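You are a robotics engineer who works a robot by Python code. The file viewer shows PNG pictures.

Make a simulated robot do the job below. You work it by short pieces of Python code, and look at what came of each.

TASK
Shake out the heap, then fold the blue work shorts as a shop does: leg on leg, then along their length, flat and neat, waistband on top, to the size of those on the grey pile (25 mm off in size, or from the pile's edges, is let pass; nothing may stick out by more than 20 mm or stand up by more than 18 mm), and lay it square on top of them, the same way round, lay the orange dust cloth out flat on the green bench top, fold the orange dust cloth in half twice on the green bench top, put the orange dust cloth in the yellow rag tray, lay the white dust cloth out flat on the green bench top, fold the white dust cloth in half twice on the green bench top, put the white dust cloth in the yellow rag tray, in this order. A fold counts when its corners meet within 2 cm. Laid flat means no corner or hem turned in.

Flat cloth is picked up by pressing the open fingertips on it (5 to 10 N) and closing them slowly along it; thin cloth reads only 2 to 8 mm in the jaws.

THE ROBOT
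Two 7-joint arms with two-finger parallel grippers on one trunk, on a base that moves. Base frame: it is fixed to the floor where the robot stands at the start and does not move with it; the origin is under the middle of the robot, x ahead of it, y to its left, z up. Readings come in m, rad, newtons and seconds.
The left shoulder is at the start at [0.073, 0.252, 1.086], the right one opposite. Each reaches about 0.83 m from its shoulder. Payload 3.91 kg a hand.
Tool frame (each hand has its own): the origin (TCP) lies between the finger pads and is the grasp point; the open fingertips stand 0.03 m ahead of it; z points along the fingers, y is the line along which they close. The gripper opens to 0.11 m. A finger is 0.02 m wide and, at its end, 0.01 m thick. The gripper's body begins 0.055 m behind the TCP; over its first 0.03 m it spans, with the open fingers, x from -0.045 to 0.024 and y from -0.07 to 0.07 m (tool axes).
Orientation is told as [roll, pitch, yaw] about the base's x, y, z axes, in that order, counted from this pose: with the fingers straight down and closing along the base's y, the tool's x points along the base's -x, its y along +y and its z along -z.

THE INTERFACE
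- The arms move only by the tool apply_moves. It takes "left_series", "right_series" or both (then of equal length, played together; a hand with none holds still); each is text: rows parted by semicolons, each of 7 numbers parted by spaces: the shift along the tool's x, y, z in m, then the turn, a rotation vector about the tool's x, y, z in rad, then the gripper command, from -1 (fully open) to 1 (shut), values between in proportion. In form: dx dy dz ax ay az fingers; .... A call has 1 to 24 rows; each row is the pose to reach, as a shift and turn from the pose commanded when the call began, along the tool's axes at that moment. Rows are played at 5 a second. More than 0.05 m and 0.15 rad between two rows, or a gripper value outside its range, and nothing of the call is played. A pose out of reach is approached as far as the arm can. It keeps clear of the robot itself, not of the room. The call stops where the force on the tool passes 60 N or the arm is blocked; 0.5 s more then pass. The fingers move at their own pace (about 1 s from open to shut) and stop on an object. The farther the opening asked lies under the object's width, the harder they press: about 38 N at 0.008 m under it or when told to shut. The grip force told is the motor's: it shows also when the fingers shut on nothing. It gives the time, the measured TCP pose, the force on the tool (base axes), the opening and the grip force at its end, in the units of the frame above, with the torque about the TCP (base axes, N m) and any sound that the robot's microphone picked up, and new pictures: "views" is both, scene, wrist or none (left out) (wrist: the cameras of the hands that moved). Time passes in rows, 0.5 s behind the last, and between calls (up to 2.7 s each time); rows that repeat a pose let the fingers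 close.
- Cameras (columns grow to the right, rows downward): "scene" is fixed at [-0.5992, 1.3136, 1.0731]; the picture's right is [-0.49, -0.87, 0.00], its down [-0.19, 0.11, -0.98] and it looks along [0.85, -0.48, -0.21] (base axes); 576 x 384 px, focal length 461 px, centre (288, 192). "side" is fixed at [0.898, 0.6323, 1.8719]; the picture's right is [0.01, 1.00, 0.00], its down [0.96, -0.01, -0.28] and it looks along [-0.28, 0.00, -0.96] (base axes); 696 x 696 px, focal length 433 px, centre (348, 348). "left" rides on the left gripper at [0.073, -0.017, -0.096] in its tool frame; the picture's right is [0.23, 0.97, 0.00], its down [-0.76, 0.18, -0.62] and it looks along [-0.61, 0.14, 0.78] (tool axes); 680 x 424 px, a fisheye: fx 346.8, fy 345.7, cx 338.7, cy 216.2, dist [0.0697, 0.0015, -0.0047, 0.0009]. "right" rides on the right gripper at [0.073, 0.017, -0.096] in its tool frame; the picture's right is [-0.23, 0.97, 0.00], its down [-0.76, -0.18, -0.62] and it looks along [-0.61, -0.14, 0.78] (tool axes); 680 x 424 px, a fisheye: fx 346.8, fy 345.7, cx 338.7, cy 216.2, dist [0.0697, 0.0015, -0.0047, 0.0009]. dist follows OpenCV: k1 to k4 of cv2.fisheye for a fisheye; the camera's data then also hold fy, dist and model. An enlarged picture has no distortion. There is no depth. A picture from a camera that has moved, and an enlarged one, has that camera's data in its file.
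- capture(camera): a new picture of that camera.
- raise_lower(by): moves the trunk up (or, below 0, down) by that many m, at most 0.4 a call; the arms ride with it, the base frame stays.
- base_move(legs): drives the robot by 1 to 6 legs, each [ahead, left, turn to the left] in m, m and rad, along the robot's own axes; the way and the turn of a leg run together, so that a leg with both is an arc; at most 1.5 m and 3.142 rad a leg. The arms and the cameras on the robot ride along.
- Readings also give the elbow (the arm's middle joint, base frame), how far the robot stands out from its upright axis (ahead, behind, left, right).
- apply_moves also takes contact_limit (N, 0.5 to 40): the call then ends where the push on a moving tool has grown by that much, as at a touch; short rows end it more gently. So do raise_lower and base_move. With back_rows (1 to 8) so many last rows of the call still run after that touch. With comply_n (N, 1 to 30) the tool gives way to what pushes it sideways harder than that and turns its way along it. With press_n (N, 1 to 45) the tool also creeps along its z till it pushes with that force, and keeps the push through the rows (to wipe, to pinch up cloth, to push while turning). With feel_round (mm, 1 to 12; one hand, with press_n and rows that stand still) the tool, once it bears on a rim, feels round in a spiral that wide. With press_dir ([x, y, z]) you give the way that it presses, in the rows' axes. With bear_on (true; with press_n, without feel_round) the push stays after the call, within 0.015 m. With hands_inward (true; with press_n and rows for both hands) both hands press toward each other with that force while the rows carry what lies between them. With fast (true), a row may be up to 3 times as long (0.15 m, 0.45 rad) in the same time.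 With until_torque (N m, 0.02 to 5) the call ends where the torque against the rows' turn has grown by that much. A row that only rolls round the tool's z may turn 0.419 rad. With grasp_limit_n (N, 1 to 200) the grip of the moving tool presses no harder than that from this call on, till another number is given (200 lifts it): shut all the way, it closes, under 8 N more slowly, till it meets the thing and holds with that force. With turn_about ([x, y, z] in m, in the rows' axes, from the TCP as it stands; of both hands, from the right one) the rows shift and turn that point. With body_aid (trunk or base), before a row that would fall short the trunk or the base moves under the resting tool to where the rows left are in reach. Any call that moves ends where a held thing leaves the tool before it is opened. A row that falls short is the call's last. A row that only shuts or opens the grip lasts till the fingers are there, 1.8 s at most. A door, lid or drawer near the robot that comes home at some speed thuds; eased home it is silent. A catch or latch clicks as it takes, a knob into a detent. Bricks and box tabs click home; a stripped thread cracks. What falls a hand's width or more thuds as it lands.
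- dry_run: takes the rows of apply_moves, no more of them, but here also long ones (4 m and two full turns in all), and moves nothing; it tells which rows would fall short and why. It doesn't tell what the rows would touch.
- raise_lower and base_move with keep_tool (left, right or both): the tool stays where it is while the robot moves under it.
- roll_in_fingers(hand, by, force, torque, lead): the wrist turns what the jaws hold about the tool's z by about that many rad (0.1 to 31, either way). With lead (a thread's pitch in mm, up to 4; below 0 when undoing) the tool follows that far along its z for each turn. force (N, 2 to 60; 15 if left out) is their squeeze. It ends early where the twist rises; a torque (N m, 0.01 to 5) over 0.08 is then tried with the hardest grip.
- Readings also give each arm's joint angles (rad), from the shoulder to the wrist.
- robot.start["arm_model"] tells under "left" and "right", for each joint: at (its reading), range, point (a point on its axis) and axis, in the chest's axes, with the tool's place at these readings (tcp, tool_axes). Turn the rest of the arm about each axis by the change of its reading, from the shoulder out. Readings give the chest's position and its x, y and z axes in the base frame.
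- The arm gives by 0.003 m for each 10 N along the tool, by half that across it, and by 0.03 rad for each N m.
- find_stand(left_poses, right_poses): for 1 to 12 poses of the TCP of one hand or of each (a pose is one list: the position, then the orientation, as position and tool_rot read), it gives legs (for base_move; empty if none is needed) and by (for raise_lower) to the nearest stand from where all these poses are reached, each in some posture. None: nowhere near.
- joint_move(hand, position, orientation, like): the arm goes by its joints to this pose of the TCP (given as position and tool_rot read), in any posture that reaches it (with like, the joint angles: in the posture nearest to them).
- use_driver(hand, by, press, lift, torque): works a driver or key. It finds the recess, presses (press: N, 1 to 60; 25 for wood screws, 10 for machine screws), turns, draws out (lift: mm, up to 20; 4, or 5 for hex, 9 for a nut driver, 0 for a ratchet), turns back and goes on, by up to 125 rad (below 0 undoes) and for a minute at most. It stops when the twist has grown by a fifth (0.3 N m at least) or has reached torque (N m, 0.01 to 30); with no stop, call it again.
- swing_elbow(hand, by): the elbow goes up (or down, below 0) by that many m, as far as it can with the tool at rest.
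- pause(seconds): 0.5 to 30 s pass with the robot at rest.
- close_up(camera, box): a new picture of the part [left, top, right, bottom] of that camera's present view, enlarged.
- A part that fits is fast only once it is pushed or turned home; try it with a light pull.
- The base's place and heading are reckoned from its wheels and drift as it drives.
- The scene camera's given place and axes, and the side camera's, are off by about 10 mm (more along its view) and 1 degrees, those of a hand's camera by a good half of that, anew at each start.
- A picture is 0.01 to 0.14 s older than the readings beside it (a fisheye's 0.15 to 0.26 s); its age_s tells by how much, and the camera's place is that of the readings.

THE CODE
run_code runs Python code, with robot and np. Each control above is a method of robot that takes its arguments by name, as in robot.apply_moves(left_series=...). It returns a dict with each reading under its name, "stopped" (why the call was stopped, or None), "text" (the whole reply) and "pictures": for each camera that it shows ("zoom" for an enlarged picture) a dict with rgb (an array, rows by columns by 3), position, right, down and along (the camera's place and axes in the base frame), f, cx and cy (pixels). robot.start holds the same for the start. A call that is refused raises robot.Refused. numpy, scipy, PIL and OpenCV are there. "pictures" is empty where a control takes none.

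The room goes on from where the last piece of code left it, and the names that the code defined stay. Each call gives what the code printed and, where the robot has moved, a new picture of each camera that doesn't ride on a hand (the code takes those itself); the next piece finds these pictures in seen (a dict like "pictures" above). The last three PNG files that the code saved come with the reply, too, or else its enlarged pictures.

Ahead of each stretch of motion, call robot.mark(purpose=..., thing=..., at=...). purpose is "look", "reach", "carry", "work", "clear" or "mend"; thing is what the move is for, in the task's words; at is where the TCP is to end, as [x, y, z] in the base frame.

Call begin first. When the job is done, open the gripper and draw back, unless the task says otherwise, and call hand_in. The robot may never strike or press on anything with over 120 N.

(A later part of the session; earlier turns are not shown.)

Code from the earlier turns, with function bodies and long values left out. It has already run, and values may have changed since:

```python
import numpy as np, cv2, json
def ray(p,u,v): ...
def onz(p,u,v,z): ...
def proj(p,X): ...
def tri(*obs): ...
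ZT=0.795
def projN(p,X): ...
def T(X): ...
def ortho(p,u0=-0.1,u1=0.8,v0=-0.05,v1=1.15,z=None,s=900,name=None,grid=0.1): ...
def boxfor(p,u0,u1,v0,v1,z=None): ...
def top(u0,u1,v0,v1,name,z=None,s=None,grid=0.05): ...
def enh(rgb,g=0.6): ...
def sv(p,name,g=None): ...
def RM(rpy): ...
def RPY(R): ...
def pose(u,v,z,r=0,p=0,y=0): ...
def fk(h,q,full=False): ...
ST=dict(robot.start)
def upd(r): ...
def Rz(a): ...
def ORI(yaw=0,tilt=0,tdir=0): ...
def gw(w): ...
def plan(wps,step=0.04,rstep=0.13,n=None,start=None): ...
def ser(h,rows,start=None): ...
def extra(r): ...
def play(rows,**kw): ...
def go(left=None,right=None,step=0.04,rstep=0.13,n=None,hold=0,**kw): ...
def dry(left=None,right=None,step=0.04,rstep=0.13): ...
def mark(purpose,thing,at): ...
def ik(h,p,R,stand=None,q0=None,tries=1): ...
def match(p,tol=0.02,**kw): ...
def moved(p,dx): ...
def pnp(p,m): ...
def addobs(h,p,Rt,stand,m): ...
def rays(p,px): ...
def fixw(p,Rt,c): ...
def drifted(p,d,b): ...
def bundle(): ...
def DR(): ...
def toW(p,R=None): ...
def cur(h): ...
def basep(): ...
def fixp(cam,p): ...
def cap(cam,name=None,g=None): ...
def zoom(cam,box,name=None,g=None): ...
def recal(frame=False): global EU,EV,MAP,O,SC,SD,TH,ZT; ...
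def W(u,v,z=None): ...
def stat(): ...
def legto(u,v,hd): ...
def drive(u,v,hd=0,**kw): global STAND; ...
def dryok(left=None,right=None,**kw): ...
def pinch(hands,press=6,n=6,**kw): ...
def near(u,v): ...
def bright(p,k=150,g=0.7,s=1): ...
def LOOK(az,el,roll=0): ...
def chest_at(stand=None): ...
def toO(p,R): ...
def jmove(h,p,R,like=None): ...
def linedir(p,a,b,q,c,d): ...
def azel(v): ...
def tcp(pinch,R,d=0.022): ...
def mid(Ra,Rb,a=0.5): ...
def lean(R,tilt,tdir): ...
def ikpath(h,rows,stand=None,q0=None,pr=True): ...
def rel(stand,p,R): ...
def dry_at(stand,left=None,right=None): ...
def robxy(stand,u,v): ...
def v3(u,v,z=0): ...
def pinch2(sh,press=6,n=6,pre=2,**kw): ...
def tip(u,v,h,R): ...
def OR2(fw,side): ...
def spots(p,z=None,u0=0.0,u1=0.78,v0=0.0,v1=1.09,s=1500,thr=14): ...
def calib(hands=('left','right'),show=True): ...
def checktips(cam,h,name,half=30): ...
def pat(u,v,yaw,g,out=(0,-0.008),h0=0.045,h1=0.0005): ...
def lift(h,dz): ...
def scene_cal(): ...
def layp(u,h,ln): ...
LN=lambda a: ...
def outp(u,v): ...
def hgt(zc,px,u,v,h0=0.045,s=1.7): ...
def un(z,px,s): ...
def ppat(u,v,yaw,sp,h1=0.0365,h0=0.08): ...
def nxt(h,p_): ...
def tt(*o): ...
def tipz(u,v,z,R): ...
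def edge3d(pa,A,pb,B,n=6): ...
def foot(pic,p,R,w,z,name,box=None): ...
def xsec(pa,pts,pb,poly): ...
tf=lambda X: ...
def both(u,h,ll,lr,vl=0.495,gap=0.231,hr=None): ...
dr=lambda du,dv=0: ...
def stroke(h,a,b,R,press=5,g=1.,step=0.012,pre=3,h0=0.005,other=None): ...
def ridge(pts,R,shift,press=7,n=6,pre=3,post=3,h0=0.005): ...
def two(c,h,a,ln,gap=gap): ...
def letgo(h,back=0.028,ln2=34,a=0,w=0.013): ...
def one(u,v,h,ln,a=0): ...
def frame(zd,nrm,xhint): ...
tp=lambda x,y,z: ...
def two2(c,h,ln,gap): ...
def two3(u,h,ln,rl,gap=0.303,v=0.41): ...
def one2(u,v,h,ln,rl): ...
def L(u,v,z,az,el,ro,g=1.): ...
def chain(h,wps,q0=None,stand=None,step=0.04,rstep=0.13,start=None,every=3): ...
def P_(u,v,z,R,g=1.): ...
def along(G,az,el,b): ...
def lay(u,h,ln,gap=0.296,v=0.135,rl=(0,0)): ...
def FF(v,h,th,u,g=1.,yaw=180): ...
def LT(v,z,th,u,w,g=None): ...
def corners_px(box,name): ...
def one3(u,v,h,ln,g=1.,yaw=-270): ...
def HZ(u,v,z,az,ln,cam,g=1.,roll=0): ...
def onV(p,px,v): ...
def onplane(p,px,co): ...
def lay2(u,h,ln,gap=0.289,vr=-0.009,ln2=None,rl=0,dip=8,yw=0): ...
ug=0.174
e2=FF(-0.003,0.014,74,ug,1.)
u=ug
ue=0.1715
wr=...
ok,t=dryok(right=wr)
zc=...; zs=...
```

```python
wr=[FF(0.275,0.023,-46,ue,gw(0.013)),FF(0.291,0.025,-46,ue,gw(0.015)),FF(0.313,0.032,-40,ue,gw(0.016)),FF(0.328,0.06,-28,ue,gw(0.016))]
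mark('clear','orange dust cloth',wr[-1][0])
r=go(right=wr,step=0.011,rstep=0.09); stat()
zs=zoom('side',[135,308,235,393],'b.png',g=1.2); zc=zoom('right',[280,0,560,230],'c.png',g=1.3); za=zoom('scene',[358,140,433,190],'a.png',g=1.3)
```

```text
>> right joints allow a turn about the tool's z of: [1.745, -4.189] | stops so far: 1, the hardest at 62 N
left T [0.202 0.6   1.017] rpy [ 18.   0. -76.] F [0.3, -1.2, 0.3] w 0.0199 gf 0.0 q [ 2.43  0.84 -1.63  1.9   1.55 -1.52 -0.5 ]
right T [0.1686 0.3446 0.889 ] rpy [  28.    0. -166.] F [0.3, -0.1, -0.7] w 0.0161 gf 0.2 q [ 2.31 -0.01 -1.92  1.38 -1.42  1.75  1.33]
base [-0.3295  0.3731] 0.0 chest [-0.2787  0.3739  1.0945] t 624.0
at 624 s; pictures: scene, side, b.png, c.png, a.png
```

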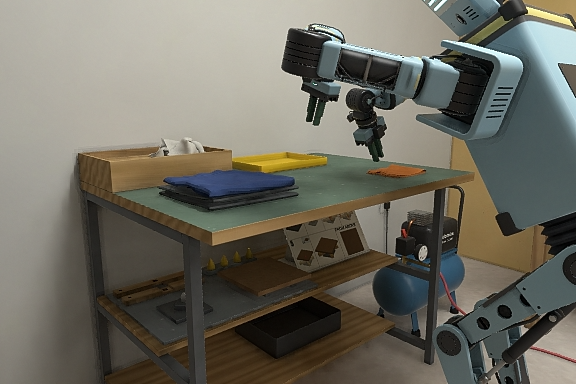

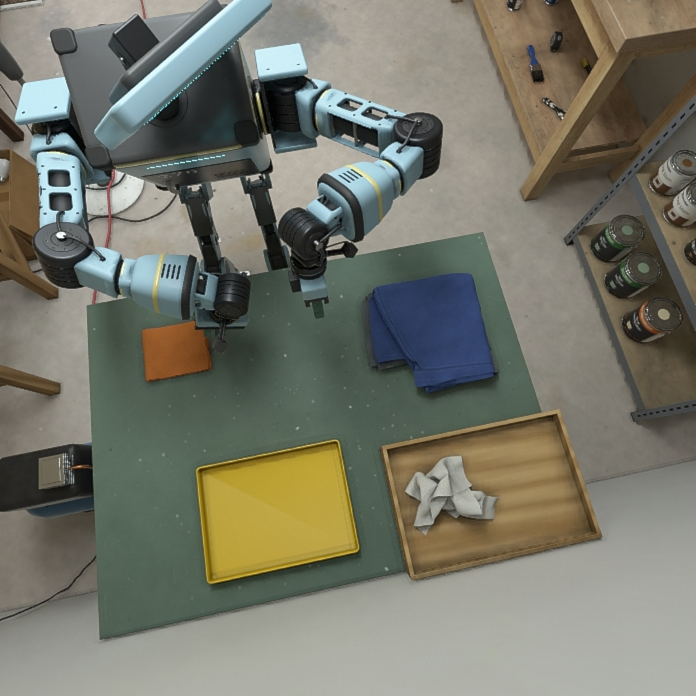

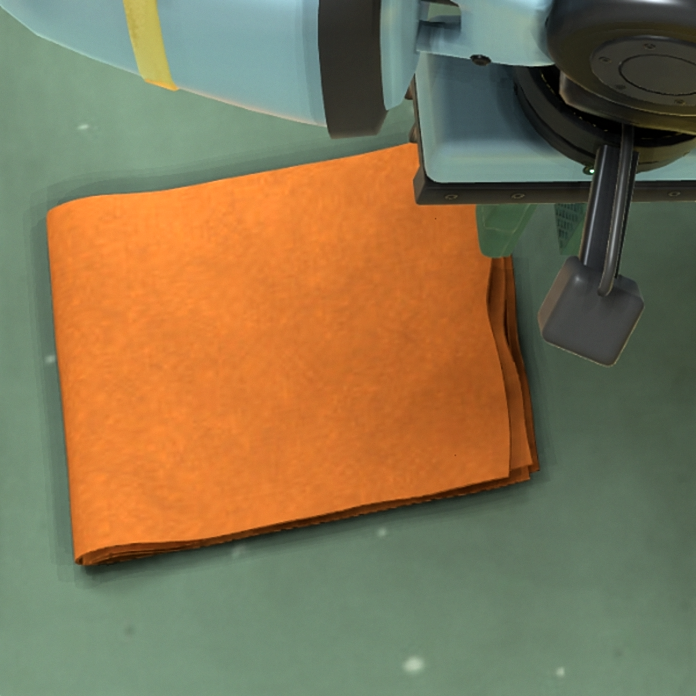

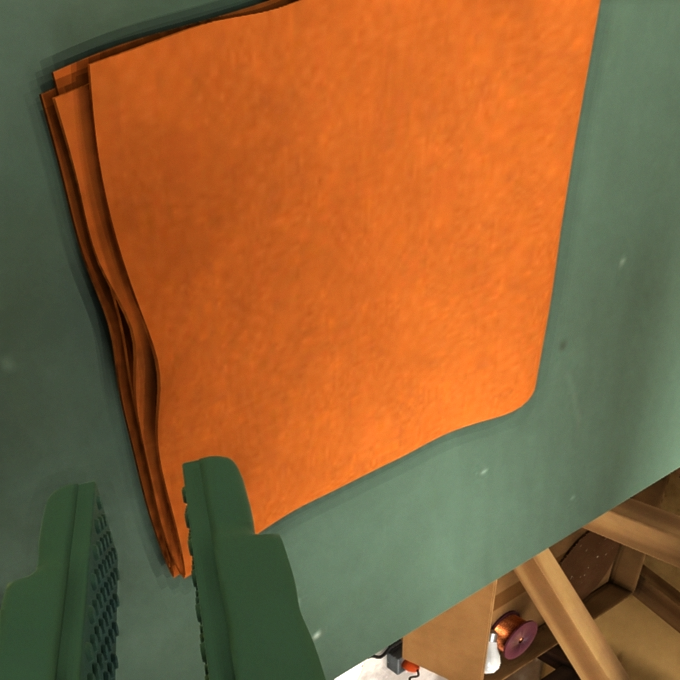

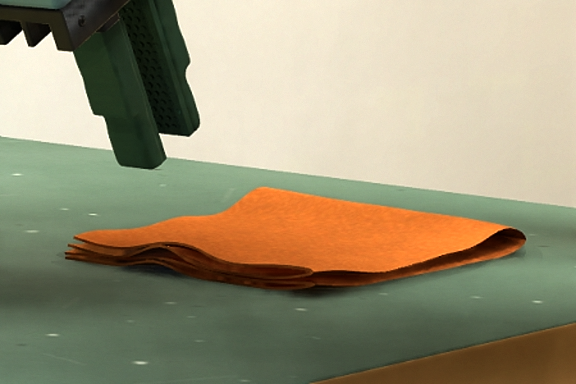

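```python
def twist_rows(c0,c1,y0,y1,g,h0=0.005,pre=4):
    n=int(np.ceil(abs(y1-y0)/8.2)); rows=[(tip(*c0,h0,ORI(y0)),ORI(y0),g)]*pre
    for a in np.linspace(0,1,n+1)[1:]:
        R=ORI(y0+(y1-y0)*a); rows.append((tip(*(np.array(c0)+(np.array(c1)-c0)*a),h0,R),R,g))
    return rows
c0=np.array([0.171,0.222]); c1=np.array([0.178,0.125]); g6=gw(0.055)
wa=[(tip(0.171,0.28,0.07,ORI(-220,-10,90)),ORI(-220,-10,90),gw(0.035)),(tip(*c0,0.04,ORI(-266)),ORI(-266),g6),(tip(*c0,0.009,ORI(-270)),ORI(-270),g6)]
tw=twist_rows(c0,c1,-270,-90,g6,h0=0.007)
chain('right',wa+[tw[10],tw[17],tw[-1]],every=4); ok,t=dryok(right=wa); print(t)
if ok:
    mark('reach','orange dust cloth',wa[-1][0])
    r=go(right=wa,step=0.022,rstep=0.13)
    mark('carry','orange dust cloth',tw[14][0])
    r=play({'right':tw[:15]},press_n=6); stat()
    zs=zoom('side',[105,300,225,410],'b.png',g=1.2); za=zoom('scene',[365,140,440,190],'a.png',g=1.3)
```

```text
0 [0.17 0.32 0.87] 0.0 [ 2.32  0.04 -1.91  1.42 -1.4   1.72  1.44] [0.07 0.14 1.14]
4 [0.17 0.29 0.87] 0.0 [ 2.35  0.28 -1.88  1.62 -1.4   1.55  1.87] [0.06 0.06 1.15]
8 [0.17 0.25 0.86] 0.0 [ 2.35  0.47 -1.88  1.74 -1.41  1.43  2.29] [ 0.04 -0.    1.15]
12 [0.17 0.22 0.82] 0.0 [ 2.28  0.58 -1.94  1.79 -1.49  1.28  2.72] [ 0.03 -0.04  1.12]
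16 [0.17 0.21 0.81] 0.0 [ 2.26  0.61 -1.94  1.8  -1.51  1.27  2.25] [ 0.03 -0.05  1.12]
20 [0.17 0.19 0.81] 0.0 [ 2.26  0.66 -1.94  1.81 -1.52  1.27  1.71] [ 0.02 -0.06  1.11]
24 [0.17 0.18 0.81] 0.0 [ 2.26  0.7  -1.94  1.81 -1.52  1.28  1.16] [ 0.01 -0.07  1.11]
28 [0.18 0.16 0.81] 0.0 [ 2.26  0.74 -1.94  1.81 -1.53  1.28  0.62] [ 0.   -0.08  1.11]
32 [0.18 0.14 0.81] 0.0 [ 2.26  0.77 -1.94  1.81 -1.53  1.29  0.08] [-0.   -0.09  1.11]
36 [0.18 0.13 0.81] 0.0 [ 2.26  0.81 -1.94  1.81 -1.53  1.29 -0.47] [-0.01 -0.1   1.11]
37 [0.18 0.12 0.81] 0.0 [ 2.26  0.82 -1.94  1.81 -1.53  1.29 -0.6 ] [-0.01 -0.1   1.11]
worst 0
every row is in reach
>> right joints allow a turn about the tool's z of: [0.175, -5.76] | stops so far: 1, the hardest at 62 N
>> right joints allow a turn about the tool's z of: [1.92, -4.014] | stops so far: 1, the hardest at 62 N
left T [0.2016 0.6001 1.0172] rpy [ 18.   0. -76.] F [-0.1, -0.1, -0.6] w 0.0199 gf 0.0 q [ 2.42  0.84 -1.63  1.9   1.55 -1.51 -0.5 ]
right T [0.1726 0.1742 0.8332] rpy [  -0.    0. -166.] F [-0.9, 0.9, 6.0] w 0.0547 gf 0.1 q [ 2.21  0.71 -1.9   1.81 -1.56  1.29  1.09]
base [-0.3295  0.3731] 0.0 chest [-0.2797  0.3747  1.0977] t 631.0
at 631 s; pictures: scene, side, b.png, a.png
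```

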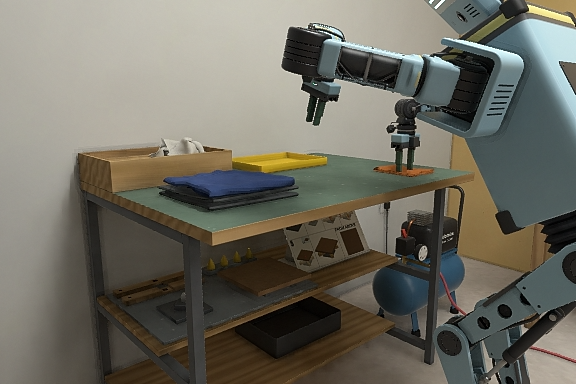

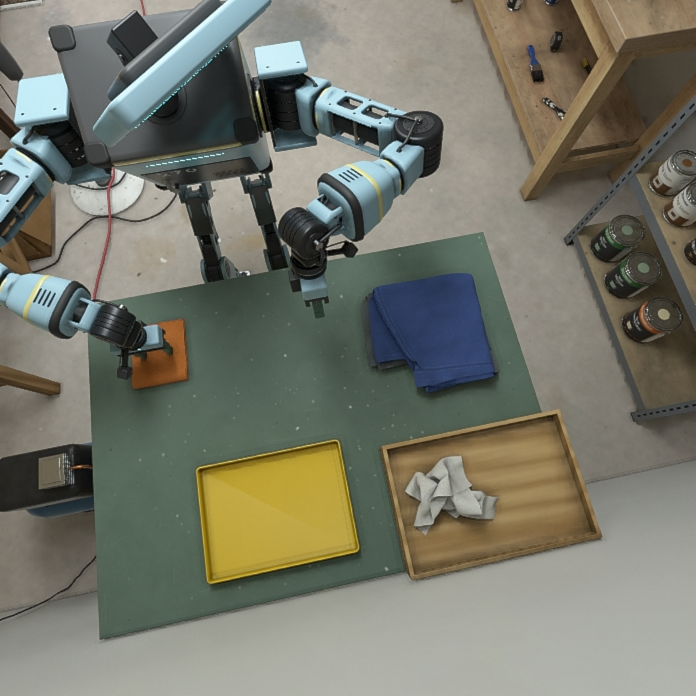

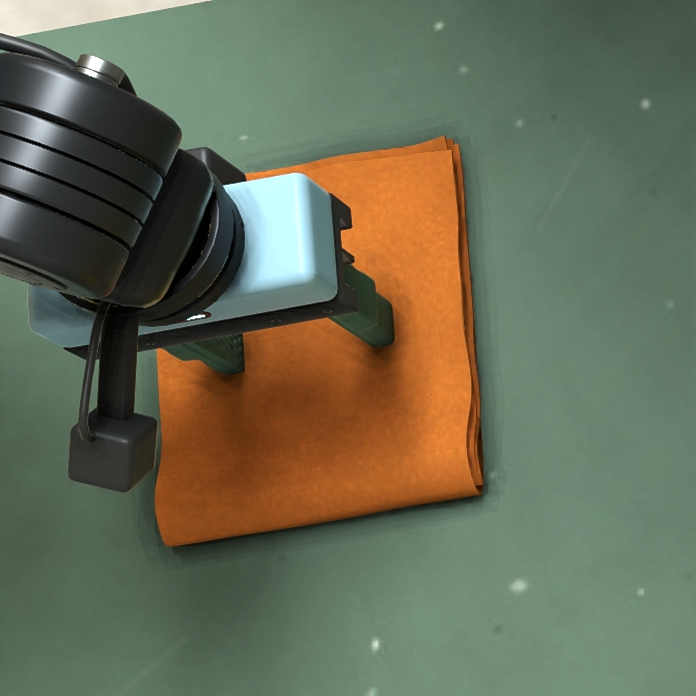

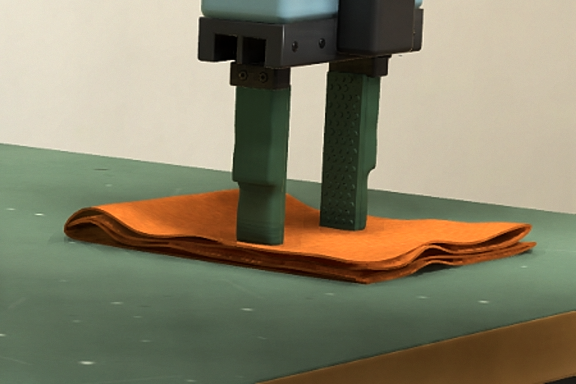

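```python
tw2=twist_rows(c0,c1,-270,-90,g6,h0=0.0035)[15:]
Rq=ORI(-90); tw2+=[(tip(0.178,v,0.0035,Rq),Rq,g6) for v in np.linspace(0.125,0.047,7)[1:]]
mark('carry','orange dust cloth',tw2[-1][0])
r=play({'right':tw2},press_n=6)
ud=0.18
wr=[(tip(0.178,0.047,0.03,ORI(-93)),ORI(-93),g6),(tip(0.178,0.015,0.06,ORI(-125,18,90)),ORI(-125,18,90),g6),(tip(0.18,-0.055,0.05,ORI(-160,48,90)),ORI(-160,48,90),g6),FF(-0.066,0.003,72,ud,gw(0.06))]
ok,t=dryok(right=wr); print(t)
if ok:
    mark('reach','orange dust cloth',wr[-1][0])
    r=go(right=wr,step=0.022,rstep=0.13); stat()
zb=top(0.06,0.30,-0.12,0.20,'b.png',z=ZT+0.004); zc=zoom('right',[240,0,460,260],'c.png',g=1.3); za=zoom('scene',[385,135,475,195],'a.png',g=1.3)
```

```text
>> right joints allow a turn about the tool's z of: [3.665, -2.094] | stops so far: 1, the hardest at 62 N
every row is in reach
>> right joints allow a turn about the tool's z of: [3.665, -2.443] | stops so far: 1, the hardest at 62 N
left T [0.2021 0.5998 1.0172] rpy [ 18.   0. -76.] F [-0.6, -0.8, -0.6] w 0.0199 gf 0.1 q [ 2.43  0.84 -1.63  1.9   1.55 -1.52 -0.5 ]
right T [ 0.1795 -0.0965  0.809 ] rpy [ -72.   -0. -166.] F [-0.2, 2.1, -0.7] w 0.0598 gf 0.0 q [ 1.69  0.94 -1.69  0.55 -0.21  1.82 -0.57]
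base [-0.3294  0.3731] 0.0 chest [-0.2788  0.374   1.0952] t 638.8
at 639 s; pictures: scene, side, b.png, c.png, a.png
```

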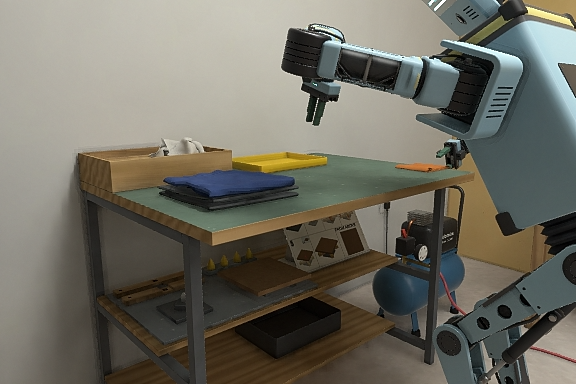

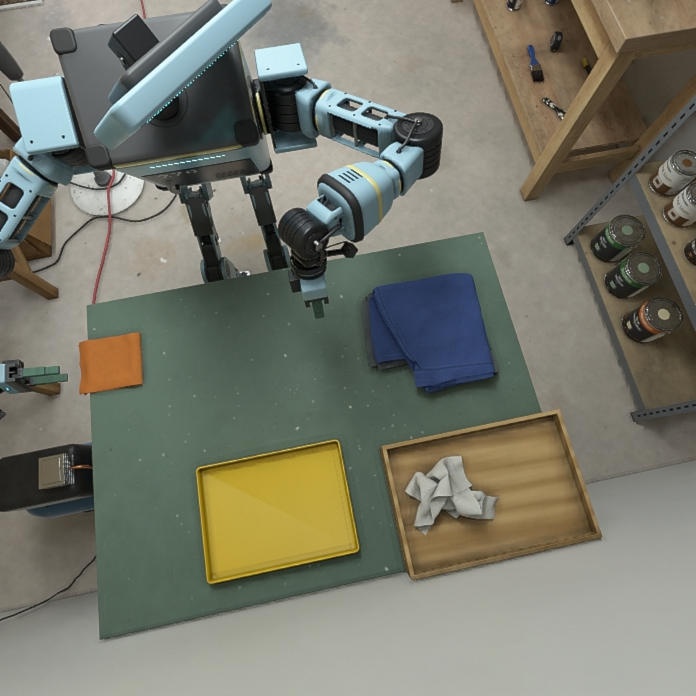

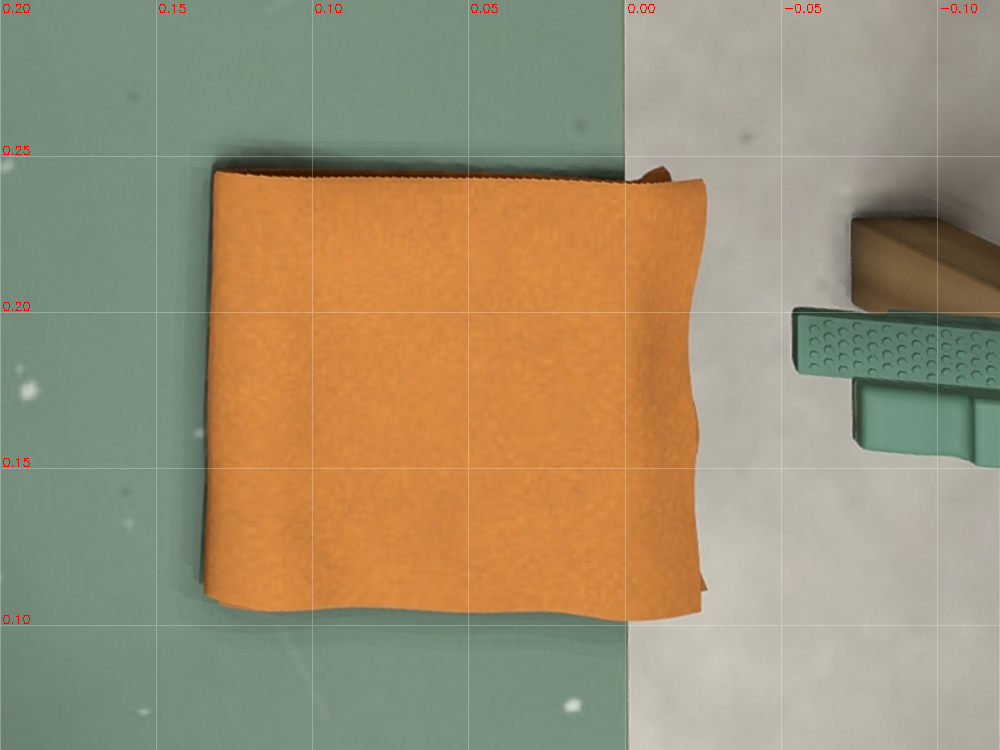

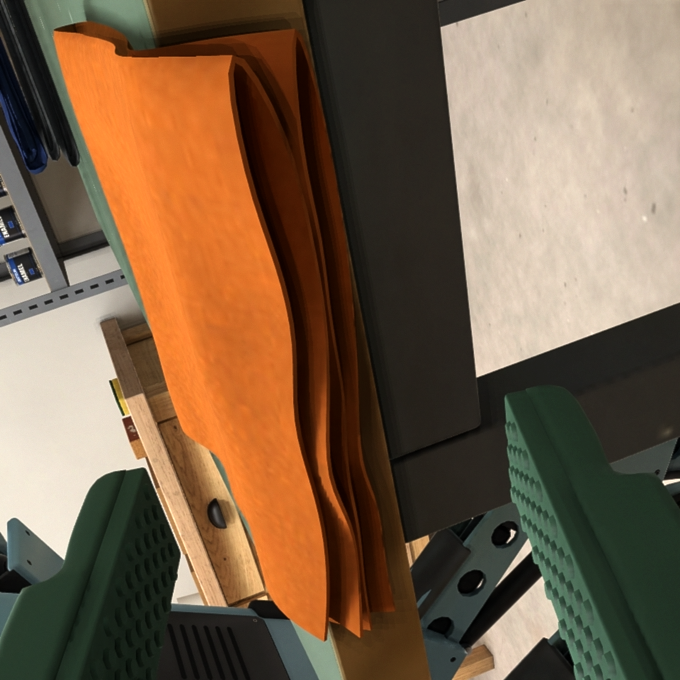

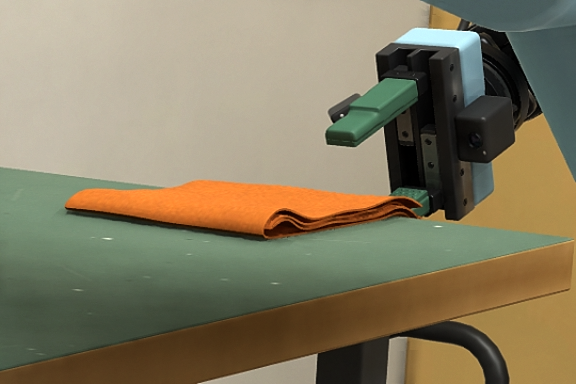

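```python
for ang in (35,45,55,65):
    a=np.radians(ang); X=(-0.003-0.031*np.cos(a),0.801-0.031*np.sin(a)); print(ang,np.round(X,4),[np.round(projN(zc,W(uq,*X))) for uq in (0.2,0.175,0.15)])
print([np.round(projN(zc,W(uq,-0.003,0.77))) for uq in (0.2,0.175,0.15)],[np.round(projN(zc,W(uq,-0.003,ZT))) for uq in (0.25,0.1)])
```

```text
35 [-0.0284  0.7832] [array([315., 277.]), array([340., 390.]), array([361., 484.])]
45 [-0.0249  0.7791] [array([328., 266.]), array([352., 378.]), array([371., 471.])]
55 [-0.0208  0.7756] [array([337., 255.]), array([360., 366.]), array([378., 459.])]
65 [-0.0161  0.7729] [array([342., 246.]), array([363., 355.]), array([381., 447.])]
[array([334., 229.]), array([355., 333.]), array([373., 423.])] [array([129.,   0.]), array([311., 602.])]
at 639 s; pictures: none, as the robot has not moved
```

```python
ug=0.174
wr=[LT(-0.045,0.765,77,ug,0.06),LT(-0.011,0.766,79,ug,0.058)]
ok,t=dryok(right=wr); print(t)
if ok:
    mark('reach','orange dust cloth',wr[-1][0])
    r=go(right=wr,step=0.014,rstep=0.08)
    r=go(right=[LT(-0.0095,0.783,79,ug,0.052),LT(-0.007,0.801,79,ug,0.042)],step=0.007,contact_limit=10); stat()
    zc=zoom('right',[230,60,480,300],'c.png',g=1.3); zs=zoom('side',[55,325,145,405],'b.png',g=1.1)
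```

```text
every row is in reach
>> right joints allow a turn about the tool's z of: [3.84, -2.618] | stops so far: 1, the hardest at 62 N
>> right joints allow a turn about the tool's z of: [3.665, -2.618] | stops so far: 1, the hardest at 62 N
left T [0.202  0.5999 1.0171] rpy [ 18.   0. -76.] F [-0.3, 0.3, 0.1] w 0.0199 gf 0.0 q [ 2.43  0.84 -1.63  1.9   1.55 -1.52 -0.5 ]
right T [ 0.1738 -0.0324  0.8268] rpy [ -79.   -0. -166.] F [0.0, 0.3, -0.9] w 0.0417 gf 0.0 q [ 1.66  1.07 -1.61  0.96 -0.14  1.59 -0.49]
base [-0.3295  0.3731] 0.0 chest [-0.2789  0.3741  1.0952] t 642.0
at 642 s; pictures: scene, side, c.png, b.png
```

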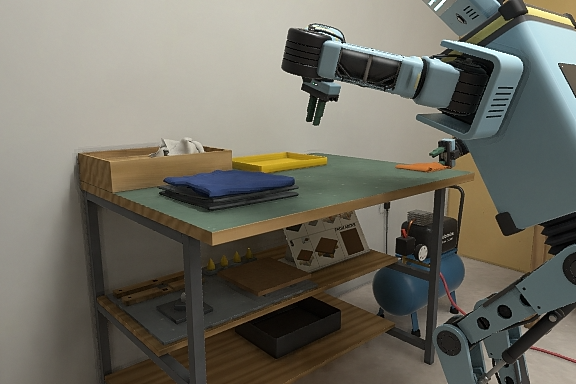

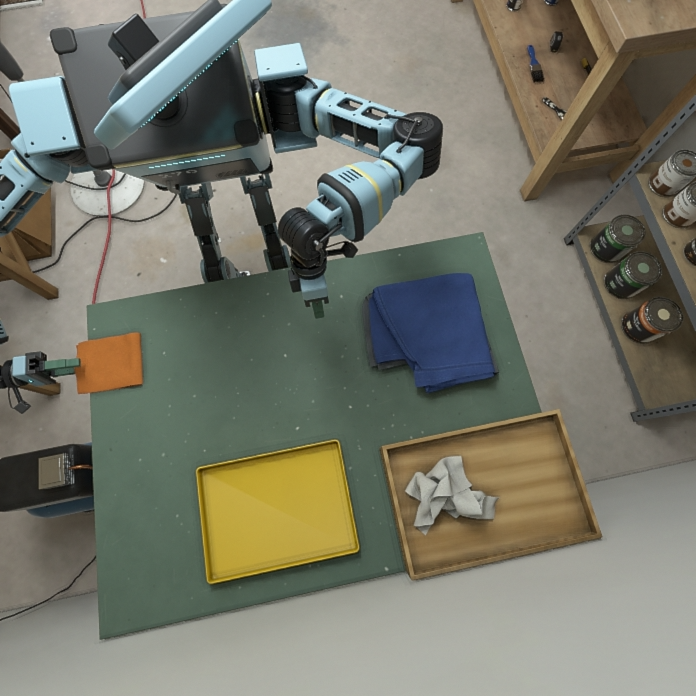

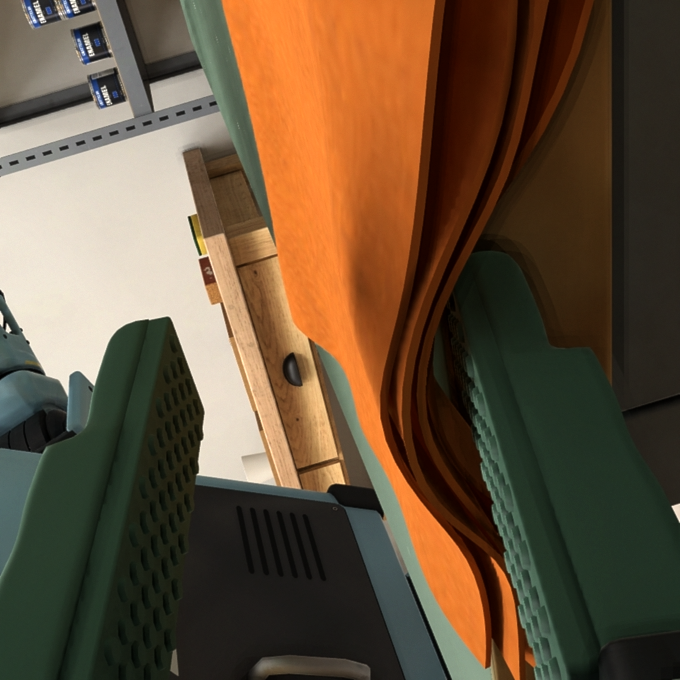

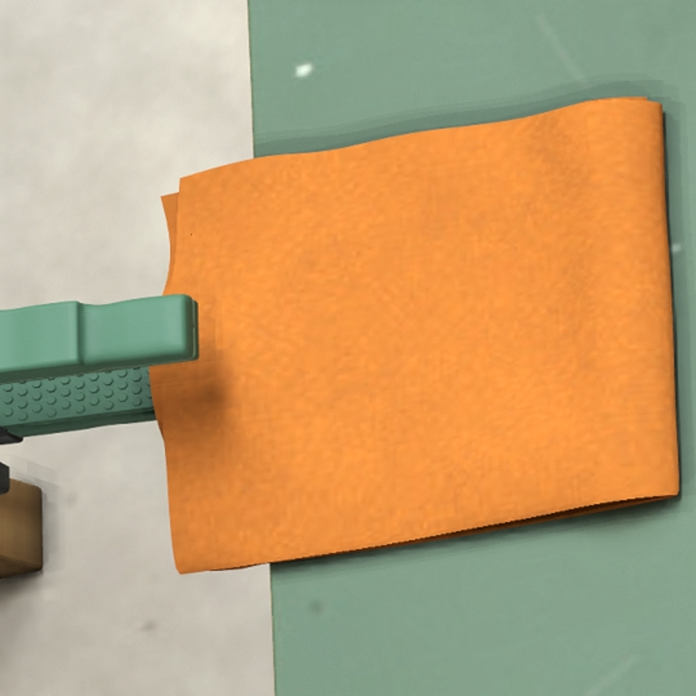

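```python
e2=FF(-0.003,0.015,78,ug,1.)
mark('carry','orange dust cloth',e2[0])
r=play({'right':[(e2[0],e2[1],gw(0.032)),e2,e2]}); print(ST['right_gripper_width'],ST['right_grasp_force'])
Rc=lean(ORI(-90),16,0)
wr=[FF(0.008,0.06,60,ug),FF(0.05,0.135,32,ug),(tip(0.22,0.10,0.2,ORI(-150,12,60)),ORI(-150,12,60),1.),(tip(0.37,0.145,0.205,Rc),Rc,1.)]
ok,t=dryok(right=wr); print(t)
if ok and 0.002<ST['right_gripper_width']<0.008:
    mark('carry','orange dust cloth',wr[-1][0])
    r=go(right=wr,step=0.024,rstep=0.11)
    mark('carry','orange dust cloth',tip(0.55,0.34,0.205,Rc))
    r=drive(-0.147,0.57,0); calib()
stat()
za=zoom('scene',[245,85,350,175],'a.png',g=1.3); zc=cap('right','c.png'); zs=zoom('side',[170,430,310,590],'b.png',g=1.1)
```

```text
>> right joints allow a turn about the tool's z of: [3.665, -2.618] | stops so far: 1, the hardest at 62 N
0.0045 38.1
every row is in reach
>> right joints allow a turn about the tool's z of: [4.014, -1.92] | stops so far: 1, the hardest at 62 N
>> stops so far: 1, the hardest at 62 N
left spots 19 matched 8 shift [ 0.0132 -0.0061] 0.0
right spots 21 matched 8 shift [ 0.0114 -0.0051] 0.0
drift [ 0.0085  0.0092 -0.0552] zt 0.7996
left T [0.3818 0.7982 1.0175] rpy [ 18.   0. -76.] F [0.3, -0.2, -0.5] w 0.0199 gf 0.0 q [ 2.42  0.84 -1.63  1.9   1.55 -1.51 -0.5 ]
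right T [0.5398 0.3427 1.0354] rpy [ 16.   0. -75.] F [-0.7, 0.9, -1.0] w 0.0045 gf 37.7 q [ 2.37  0.47 -1.67  1.05 -1.53  1.48 -0.98]
base [-0.1511  0.5732] 0.0 chest [-0.0974  0.5731  1.0984] t 651.3
at 652 s; pictures: scene, side, a.png, c.png, b.png
```

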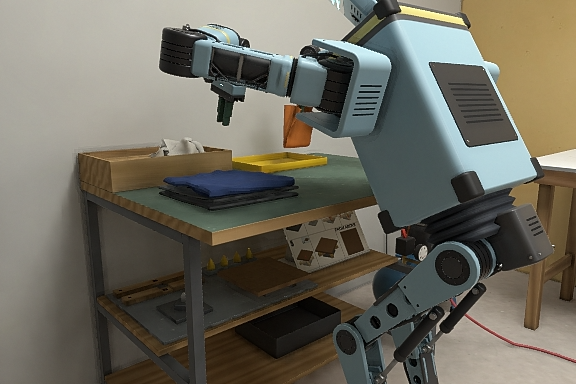

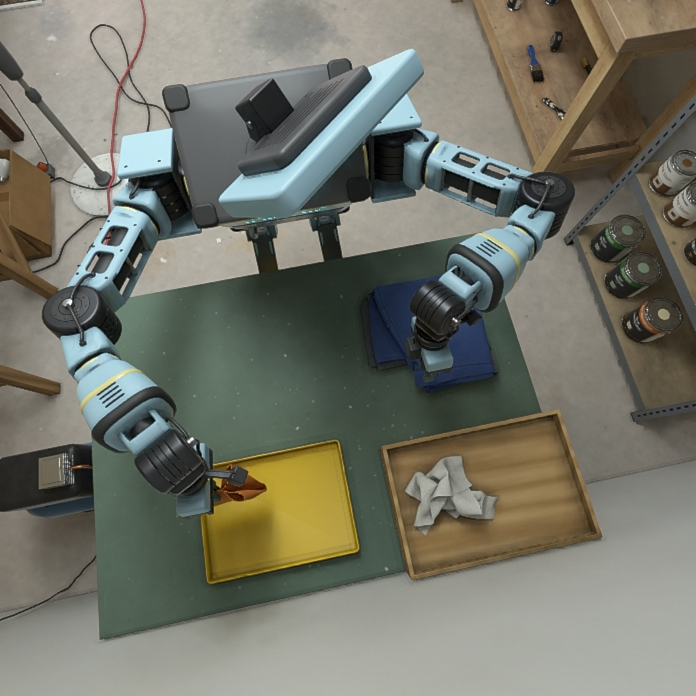

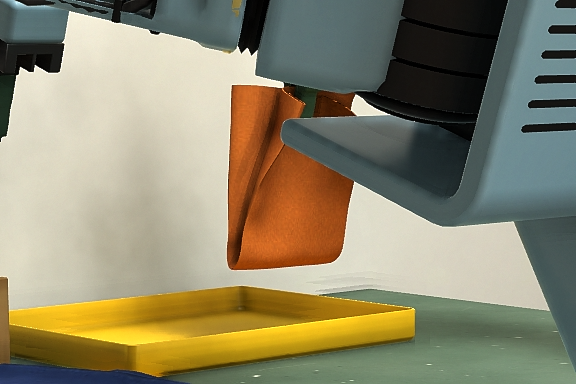

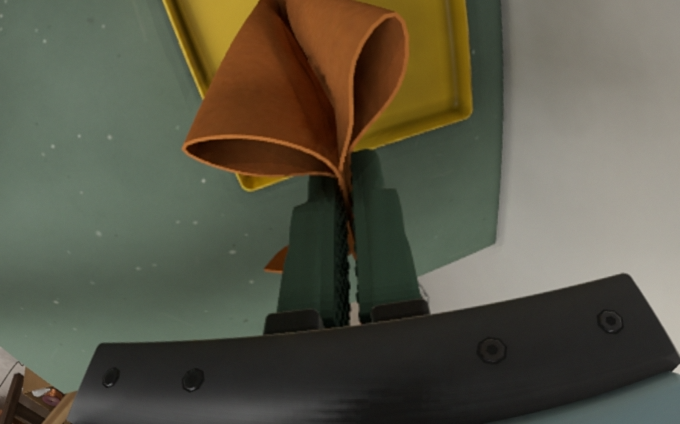

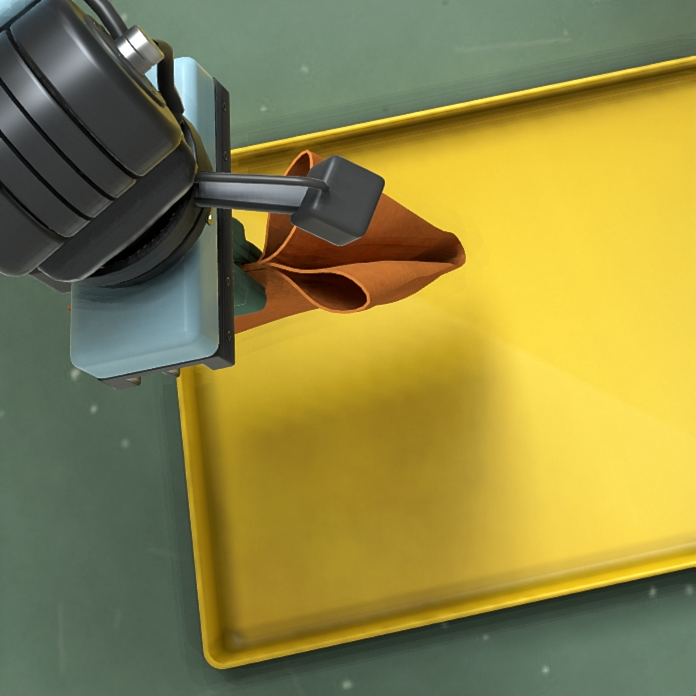

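```python
vt=0.34
LD=[one2(0.62,vt,0.185,22,0),one2(0.662,vt,0.152,28,0),one2(0.655,vt,0.132,26,0),one2(0.622,vt,0.098,17,0),one2(0.588,vt,0.064,14,0)]
ok,t=dryok(right=LD,step=0.015); print(t)
if ok:
    mark('carry','orange dust cloth',LD[-1][0])
    r=go(right=LD,step=0.016,rstep=0.08); stat()
    za=zoom('scene',[245,115,335,175],'a.png',g=1.3); zc=cap('right','c.png'); zs=zoom('side',[180,460,310,590],'b.png',g=1.1)
```

```text
every row is in reach
>> right joints allow a turn about the tool's z of: [4.363, -1.745] | stops so far: 1, the hardest at 62 N
left T [0.3818 0.7981 1.0177] rpy [ 18.   0. -76.] F [0.1, -0.6, 0.8] w 0.0199 gf 0.0 q [ 2.41  0.84 -1.63  1.9   1.54 -1.52 -0.5 ]
right T [0.5824 0.3378 0.8918] rpy [ 14.  -0. -76.] F [0.8, -0.5, -0.6] w 0.0045 gf 37.9 q [ 1.96  0.31 -1.23  0.76 -1.99  1.45 -1.16]
base [-0.151   0.5734] 0.0 chest [-0.1003  0.5721  1.0995] t 656.3
at 657 s; pictures: scene, side, a.png, c.png, b.png
```

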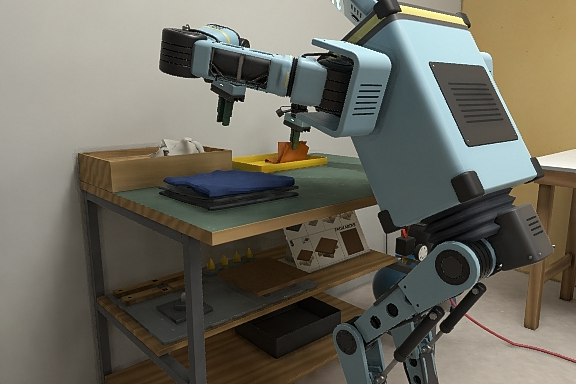

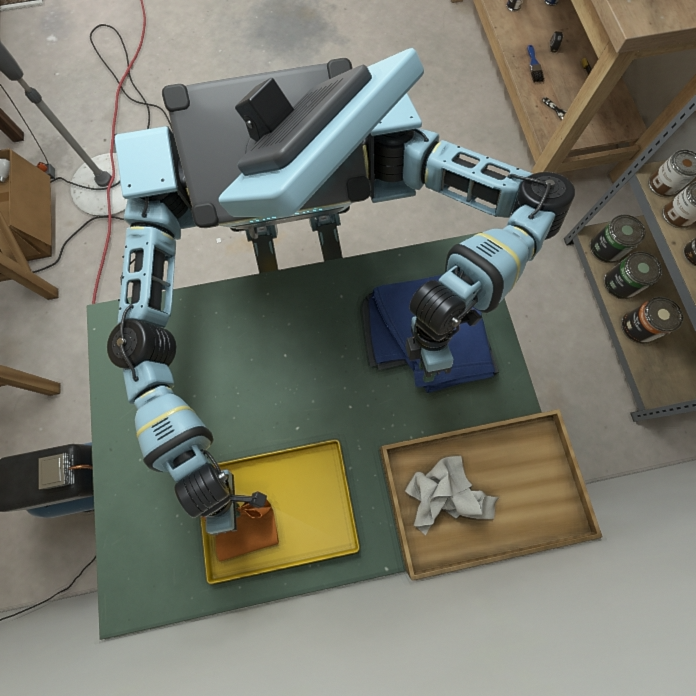

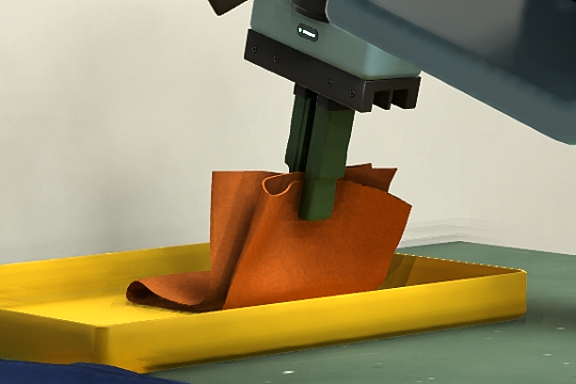

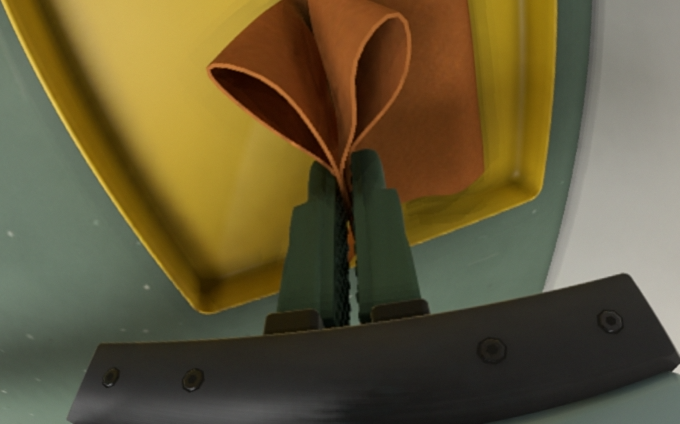

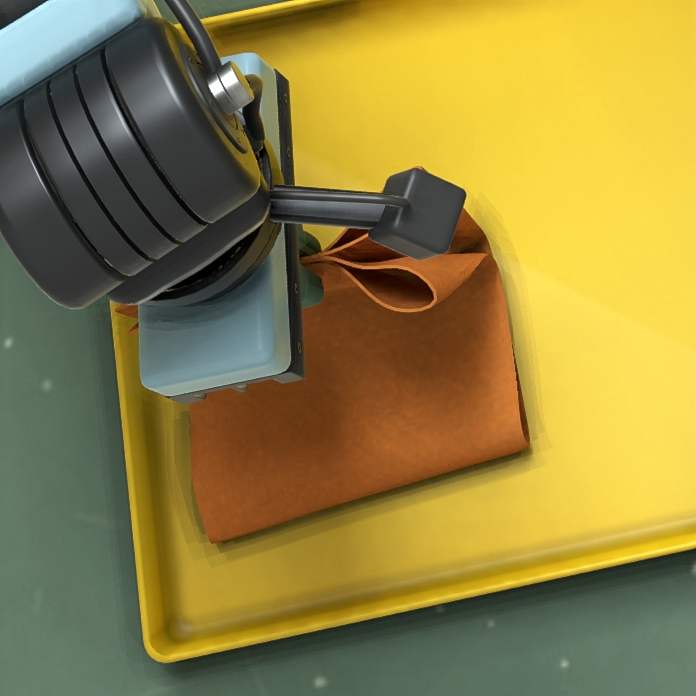

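```python
LD=[one2(0.562,vt,0.042,24,0),one2(0.542,vt,0.024,42,0)]
mark('carry','orange dust cloth',LD[-1][0])
r=go(right=LD,step=0.011,rstep=0.07); stat()
za=zoom('scene',[245,115,335,175],'a.png',g=1.3); zc=cap('right','c.png'); zs=zoom('side',[180,450,310,580],'b.png',g=1.1)
```

```text
>> right joints allow a turn about the tool's z of: [4.014, -3.142] | stops so far: 1, the hardest at 62 N
left T [0.3818 0.7981 1.0178] rpy [ 18.   0. -76.] F [0.2, -0.8, -0.3] w 0.0199 gf 0.0 q [ 2.41  0.84 -1.63  1.9   1.54 -1.52 -0.5 ]
right T [0.5209 0.3419 0.8449] rpy [ 42.   1. -76.] F [0.6, 0.6, -0.7] w 0.0045 gf 38.0 q [ 1.69  0.7  -1.27  1.61 -2.47  1.14 -0.59]
base [-0.151   0.5734] 0.0 chest [-0.1003  0.5721  1.0995] t 658.9
at 659 s; pictures: scene, side, a.png, c.png, b.png
```

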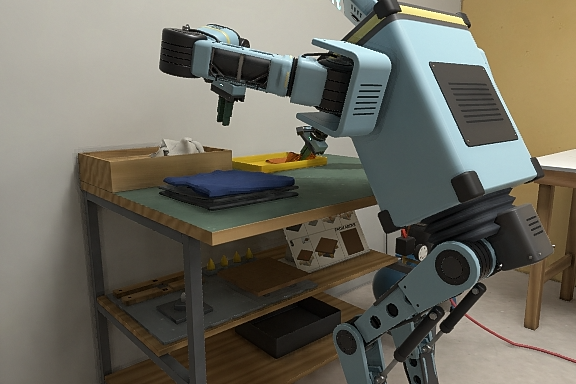

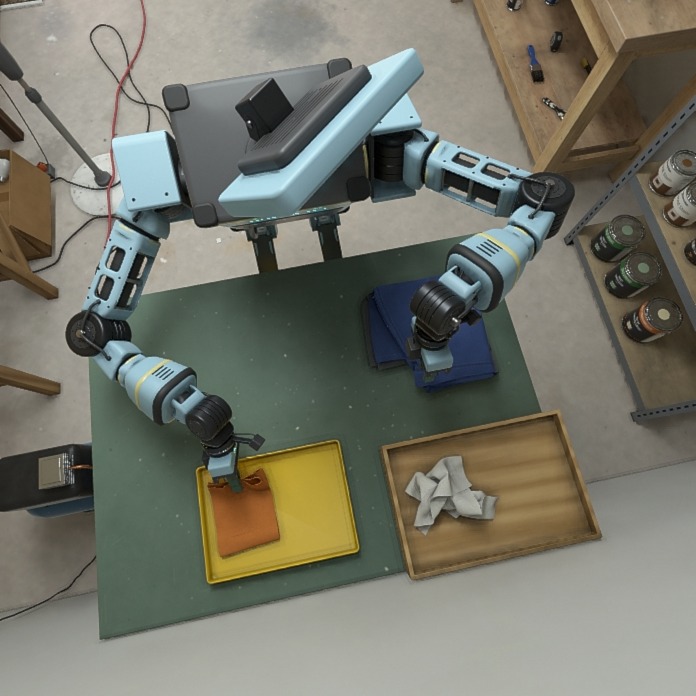

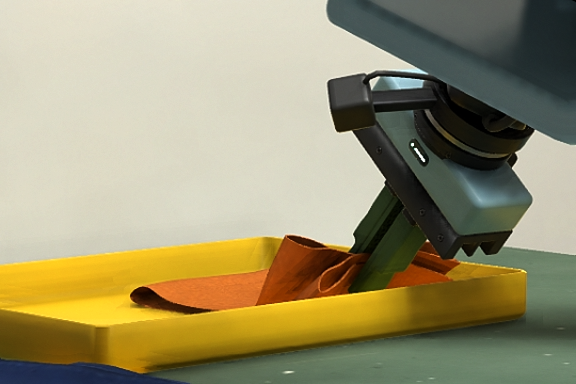

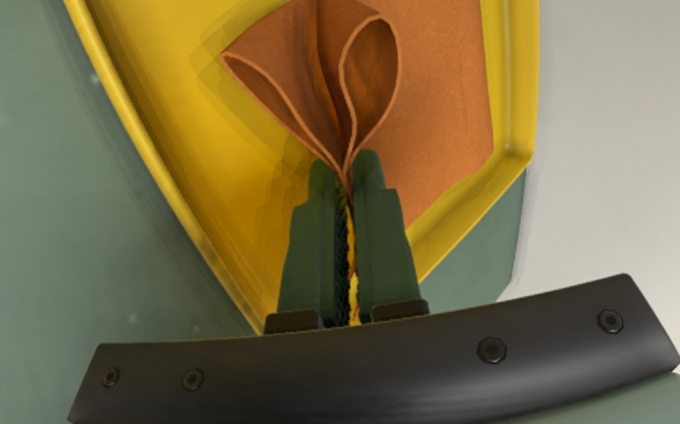

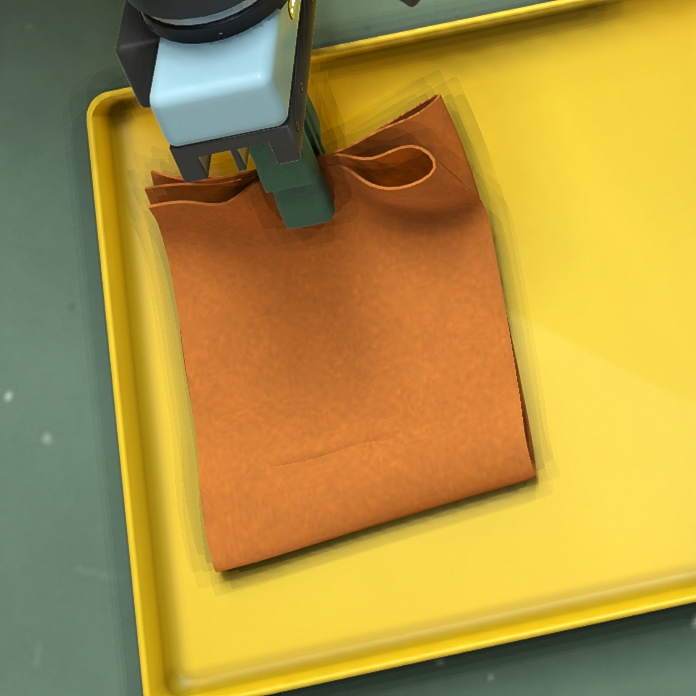

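```python
p1,R1,_=one2(0.539,vt,0.022,49,0)
wr=[(p1,R1,1.),(p1-0.002*R1[:,2],R1,gw(0.013)),(p1-0.018*R1[:,2],R1,gw(0.014)),(p1-0.04*R1[:,2]+[0,0,0.002],R1,gw(0.015)),one2(0.47,vt,0.11,32,0)[:2]+(gw(0.02),)]
mark('clear','orange dust cloth',wr[-1][0])
r=go(right=wr[:4],step=0.009,rstep=0.07); r=go(right=wr[4:],step=0.03); stat()
za=zoom('scene',[245,125,335,185],'a.png',g=1.3); zc=cap('right','c.png'); zs=zoom('side',[180,450,310,580],'b.png',g=1.1)
```

```text
>> right joints allow a turn about the tool's z of: [4.014, -3.316] | stops so far: 1, the hardest at 62 N
>> right joints allow a turn about the tool's z of: [4.189, -2.443] | stops so far: 1, the hardest at 62 N
left T [0.3818 0.7982 1.0176] rpy [ 18.   0. -76.] F [-0.2, 0.4, 0.4] w 0.0199 gf 0.0 q [ 2.41  0.84 -1.63  1.9   1.54 -1.52 -0.5 ]
right T [0.4524 0.3378 0.9349] rpy [ 32.   0. -75.] F [0.7, 0.0, -0.1] w 0.0197 gf 0.2 q [ 1.82  0.8  -1.18  1.85 -2.17  1.48 -0.62]
base [-0.151   0.5734] 0.0 chest [-0.1003  0.5723  1.0995] t 662.1
at 662 s; pictures: scene, side, a.png, c.png, b.png
```

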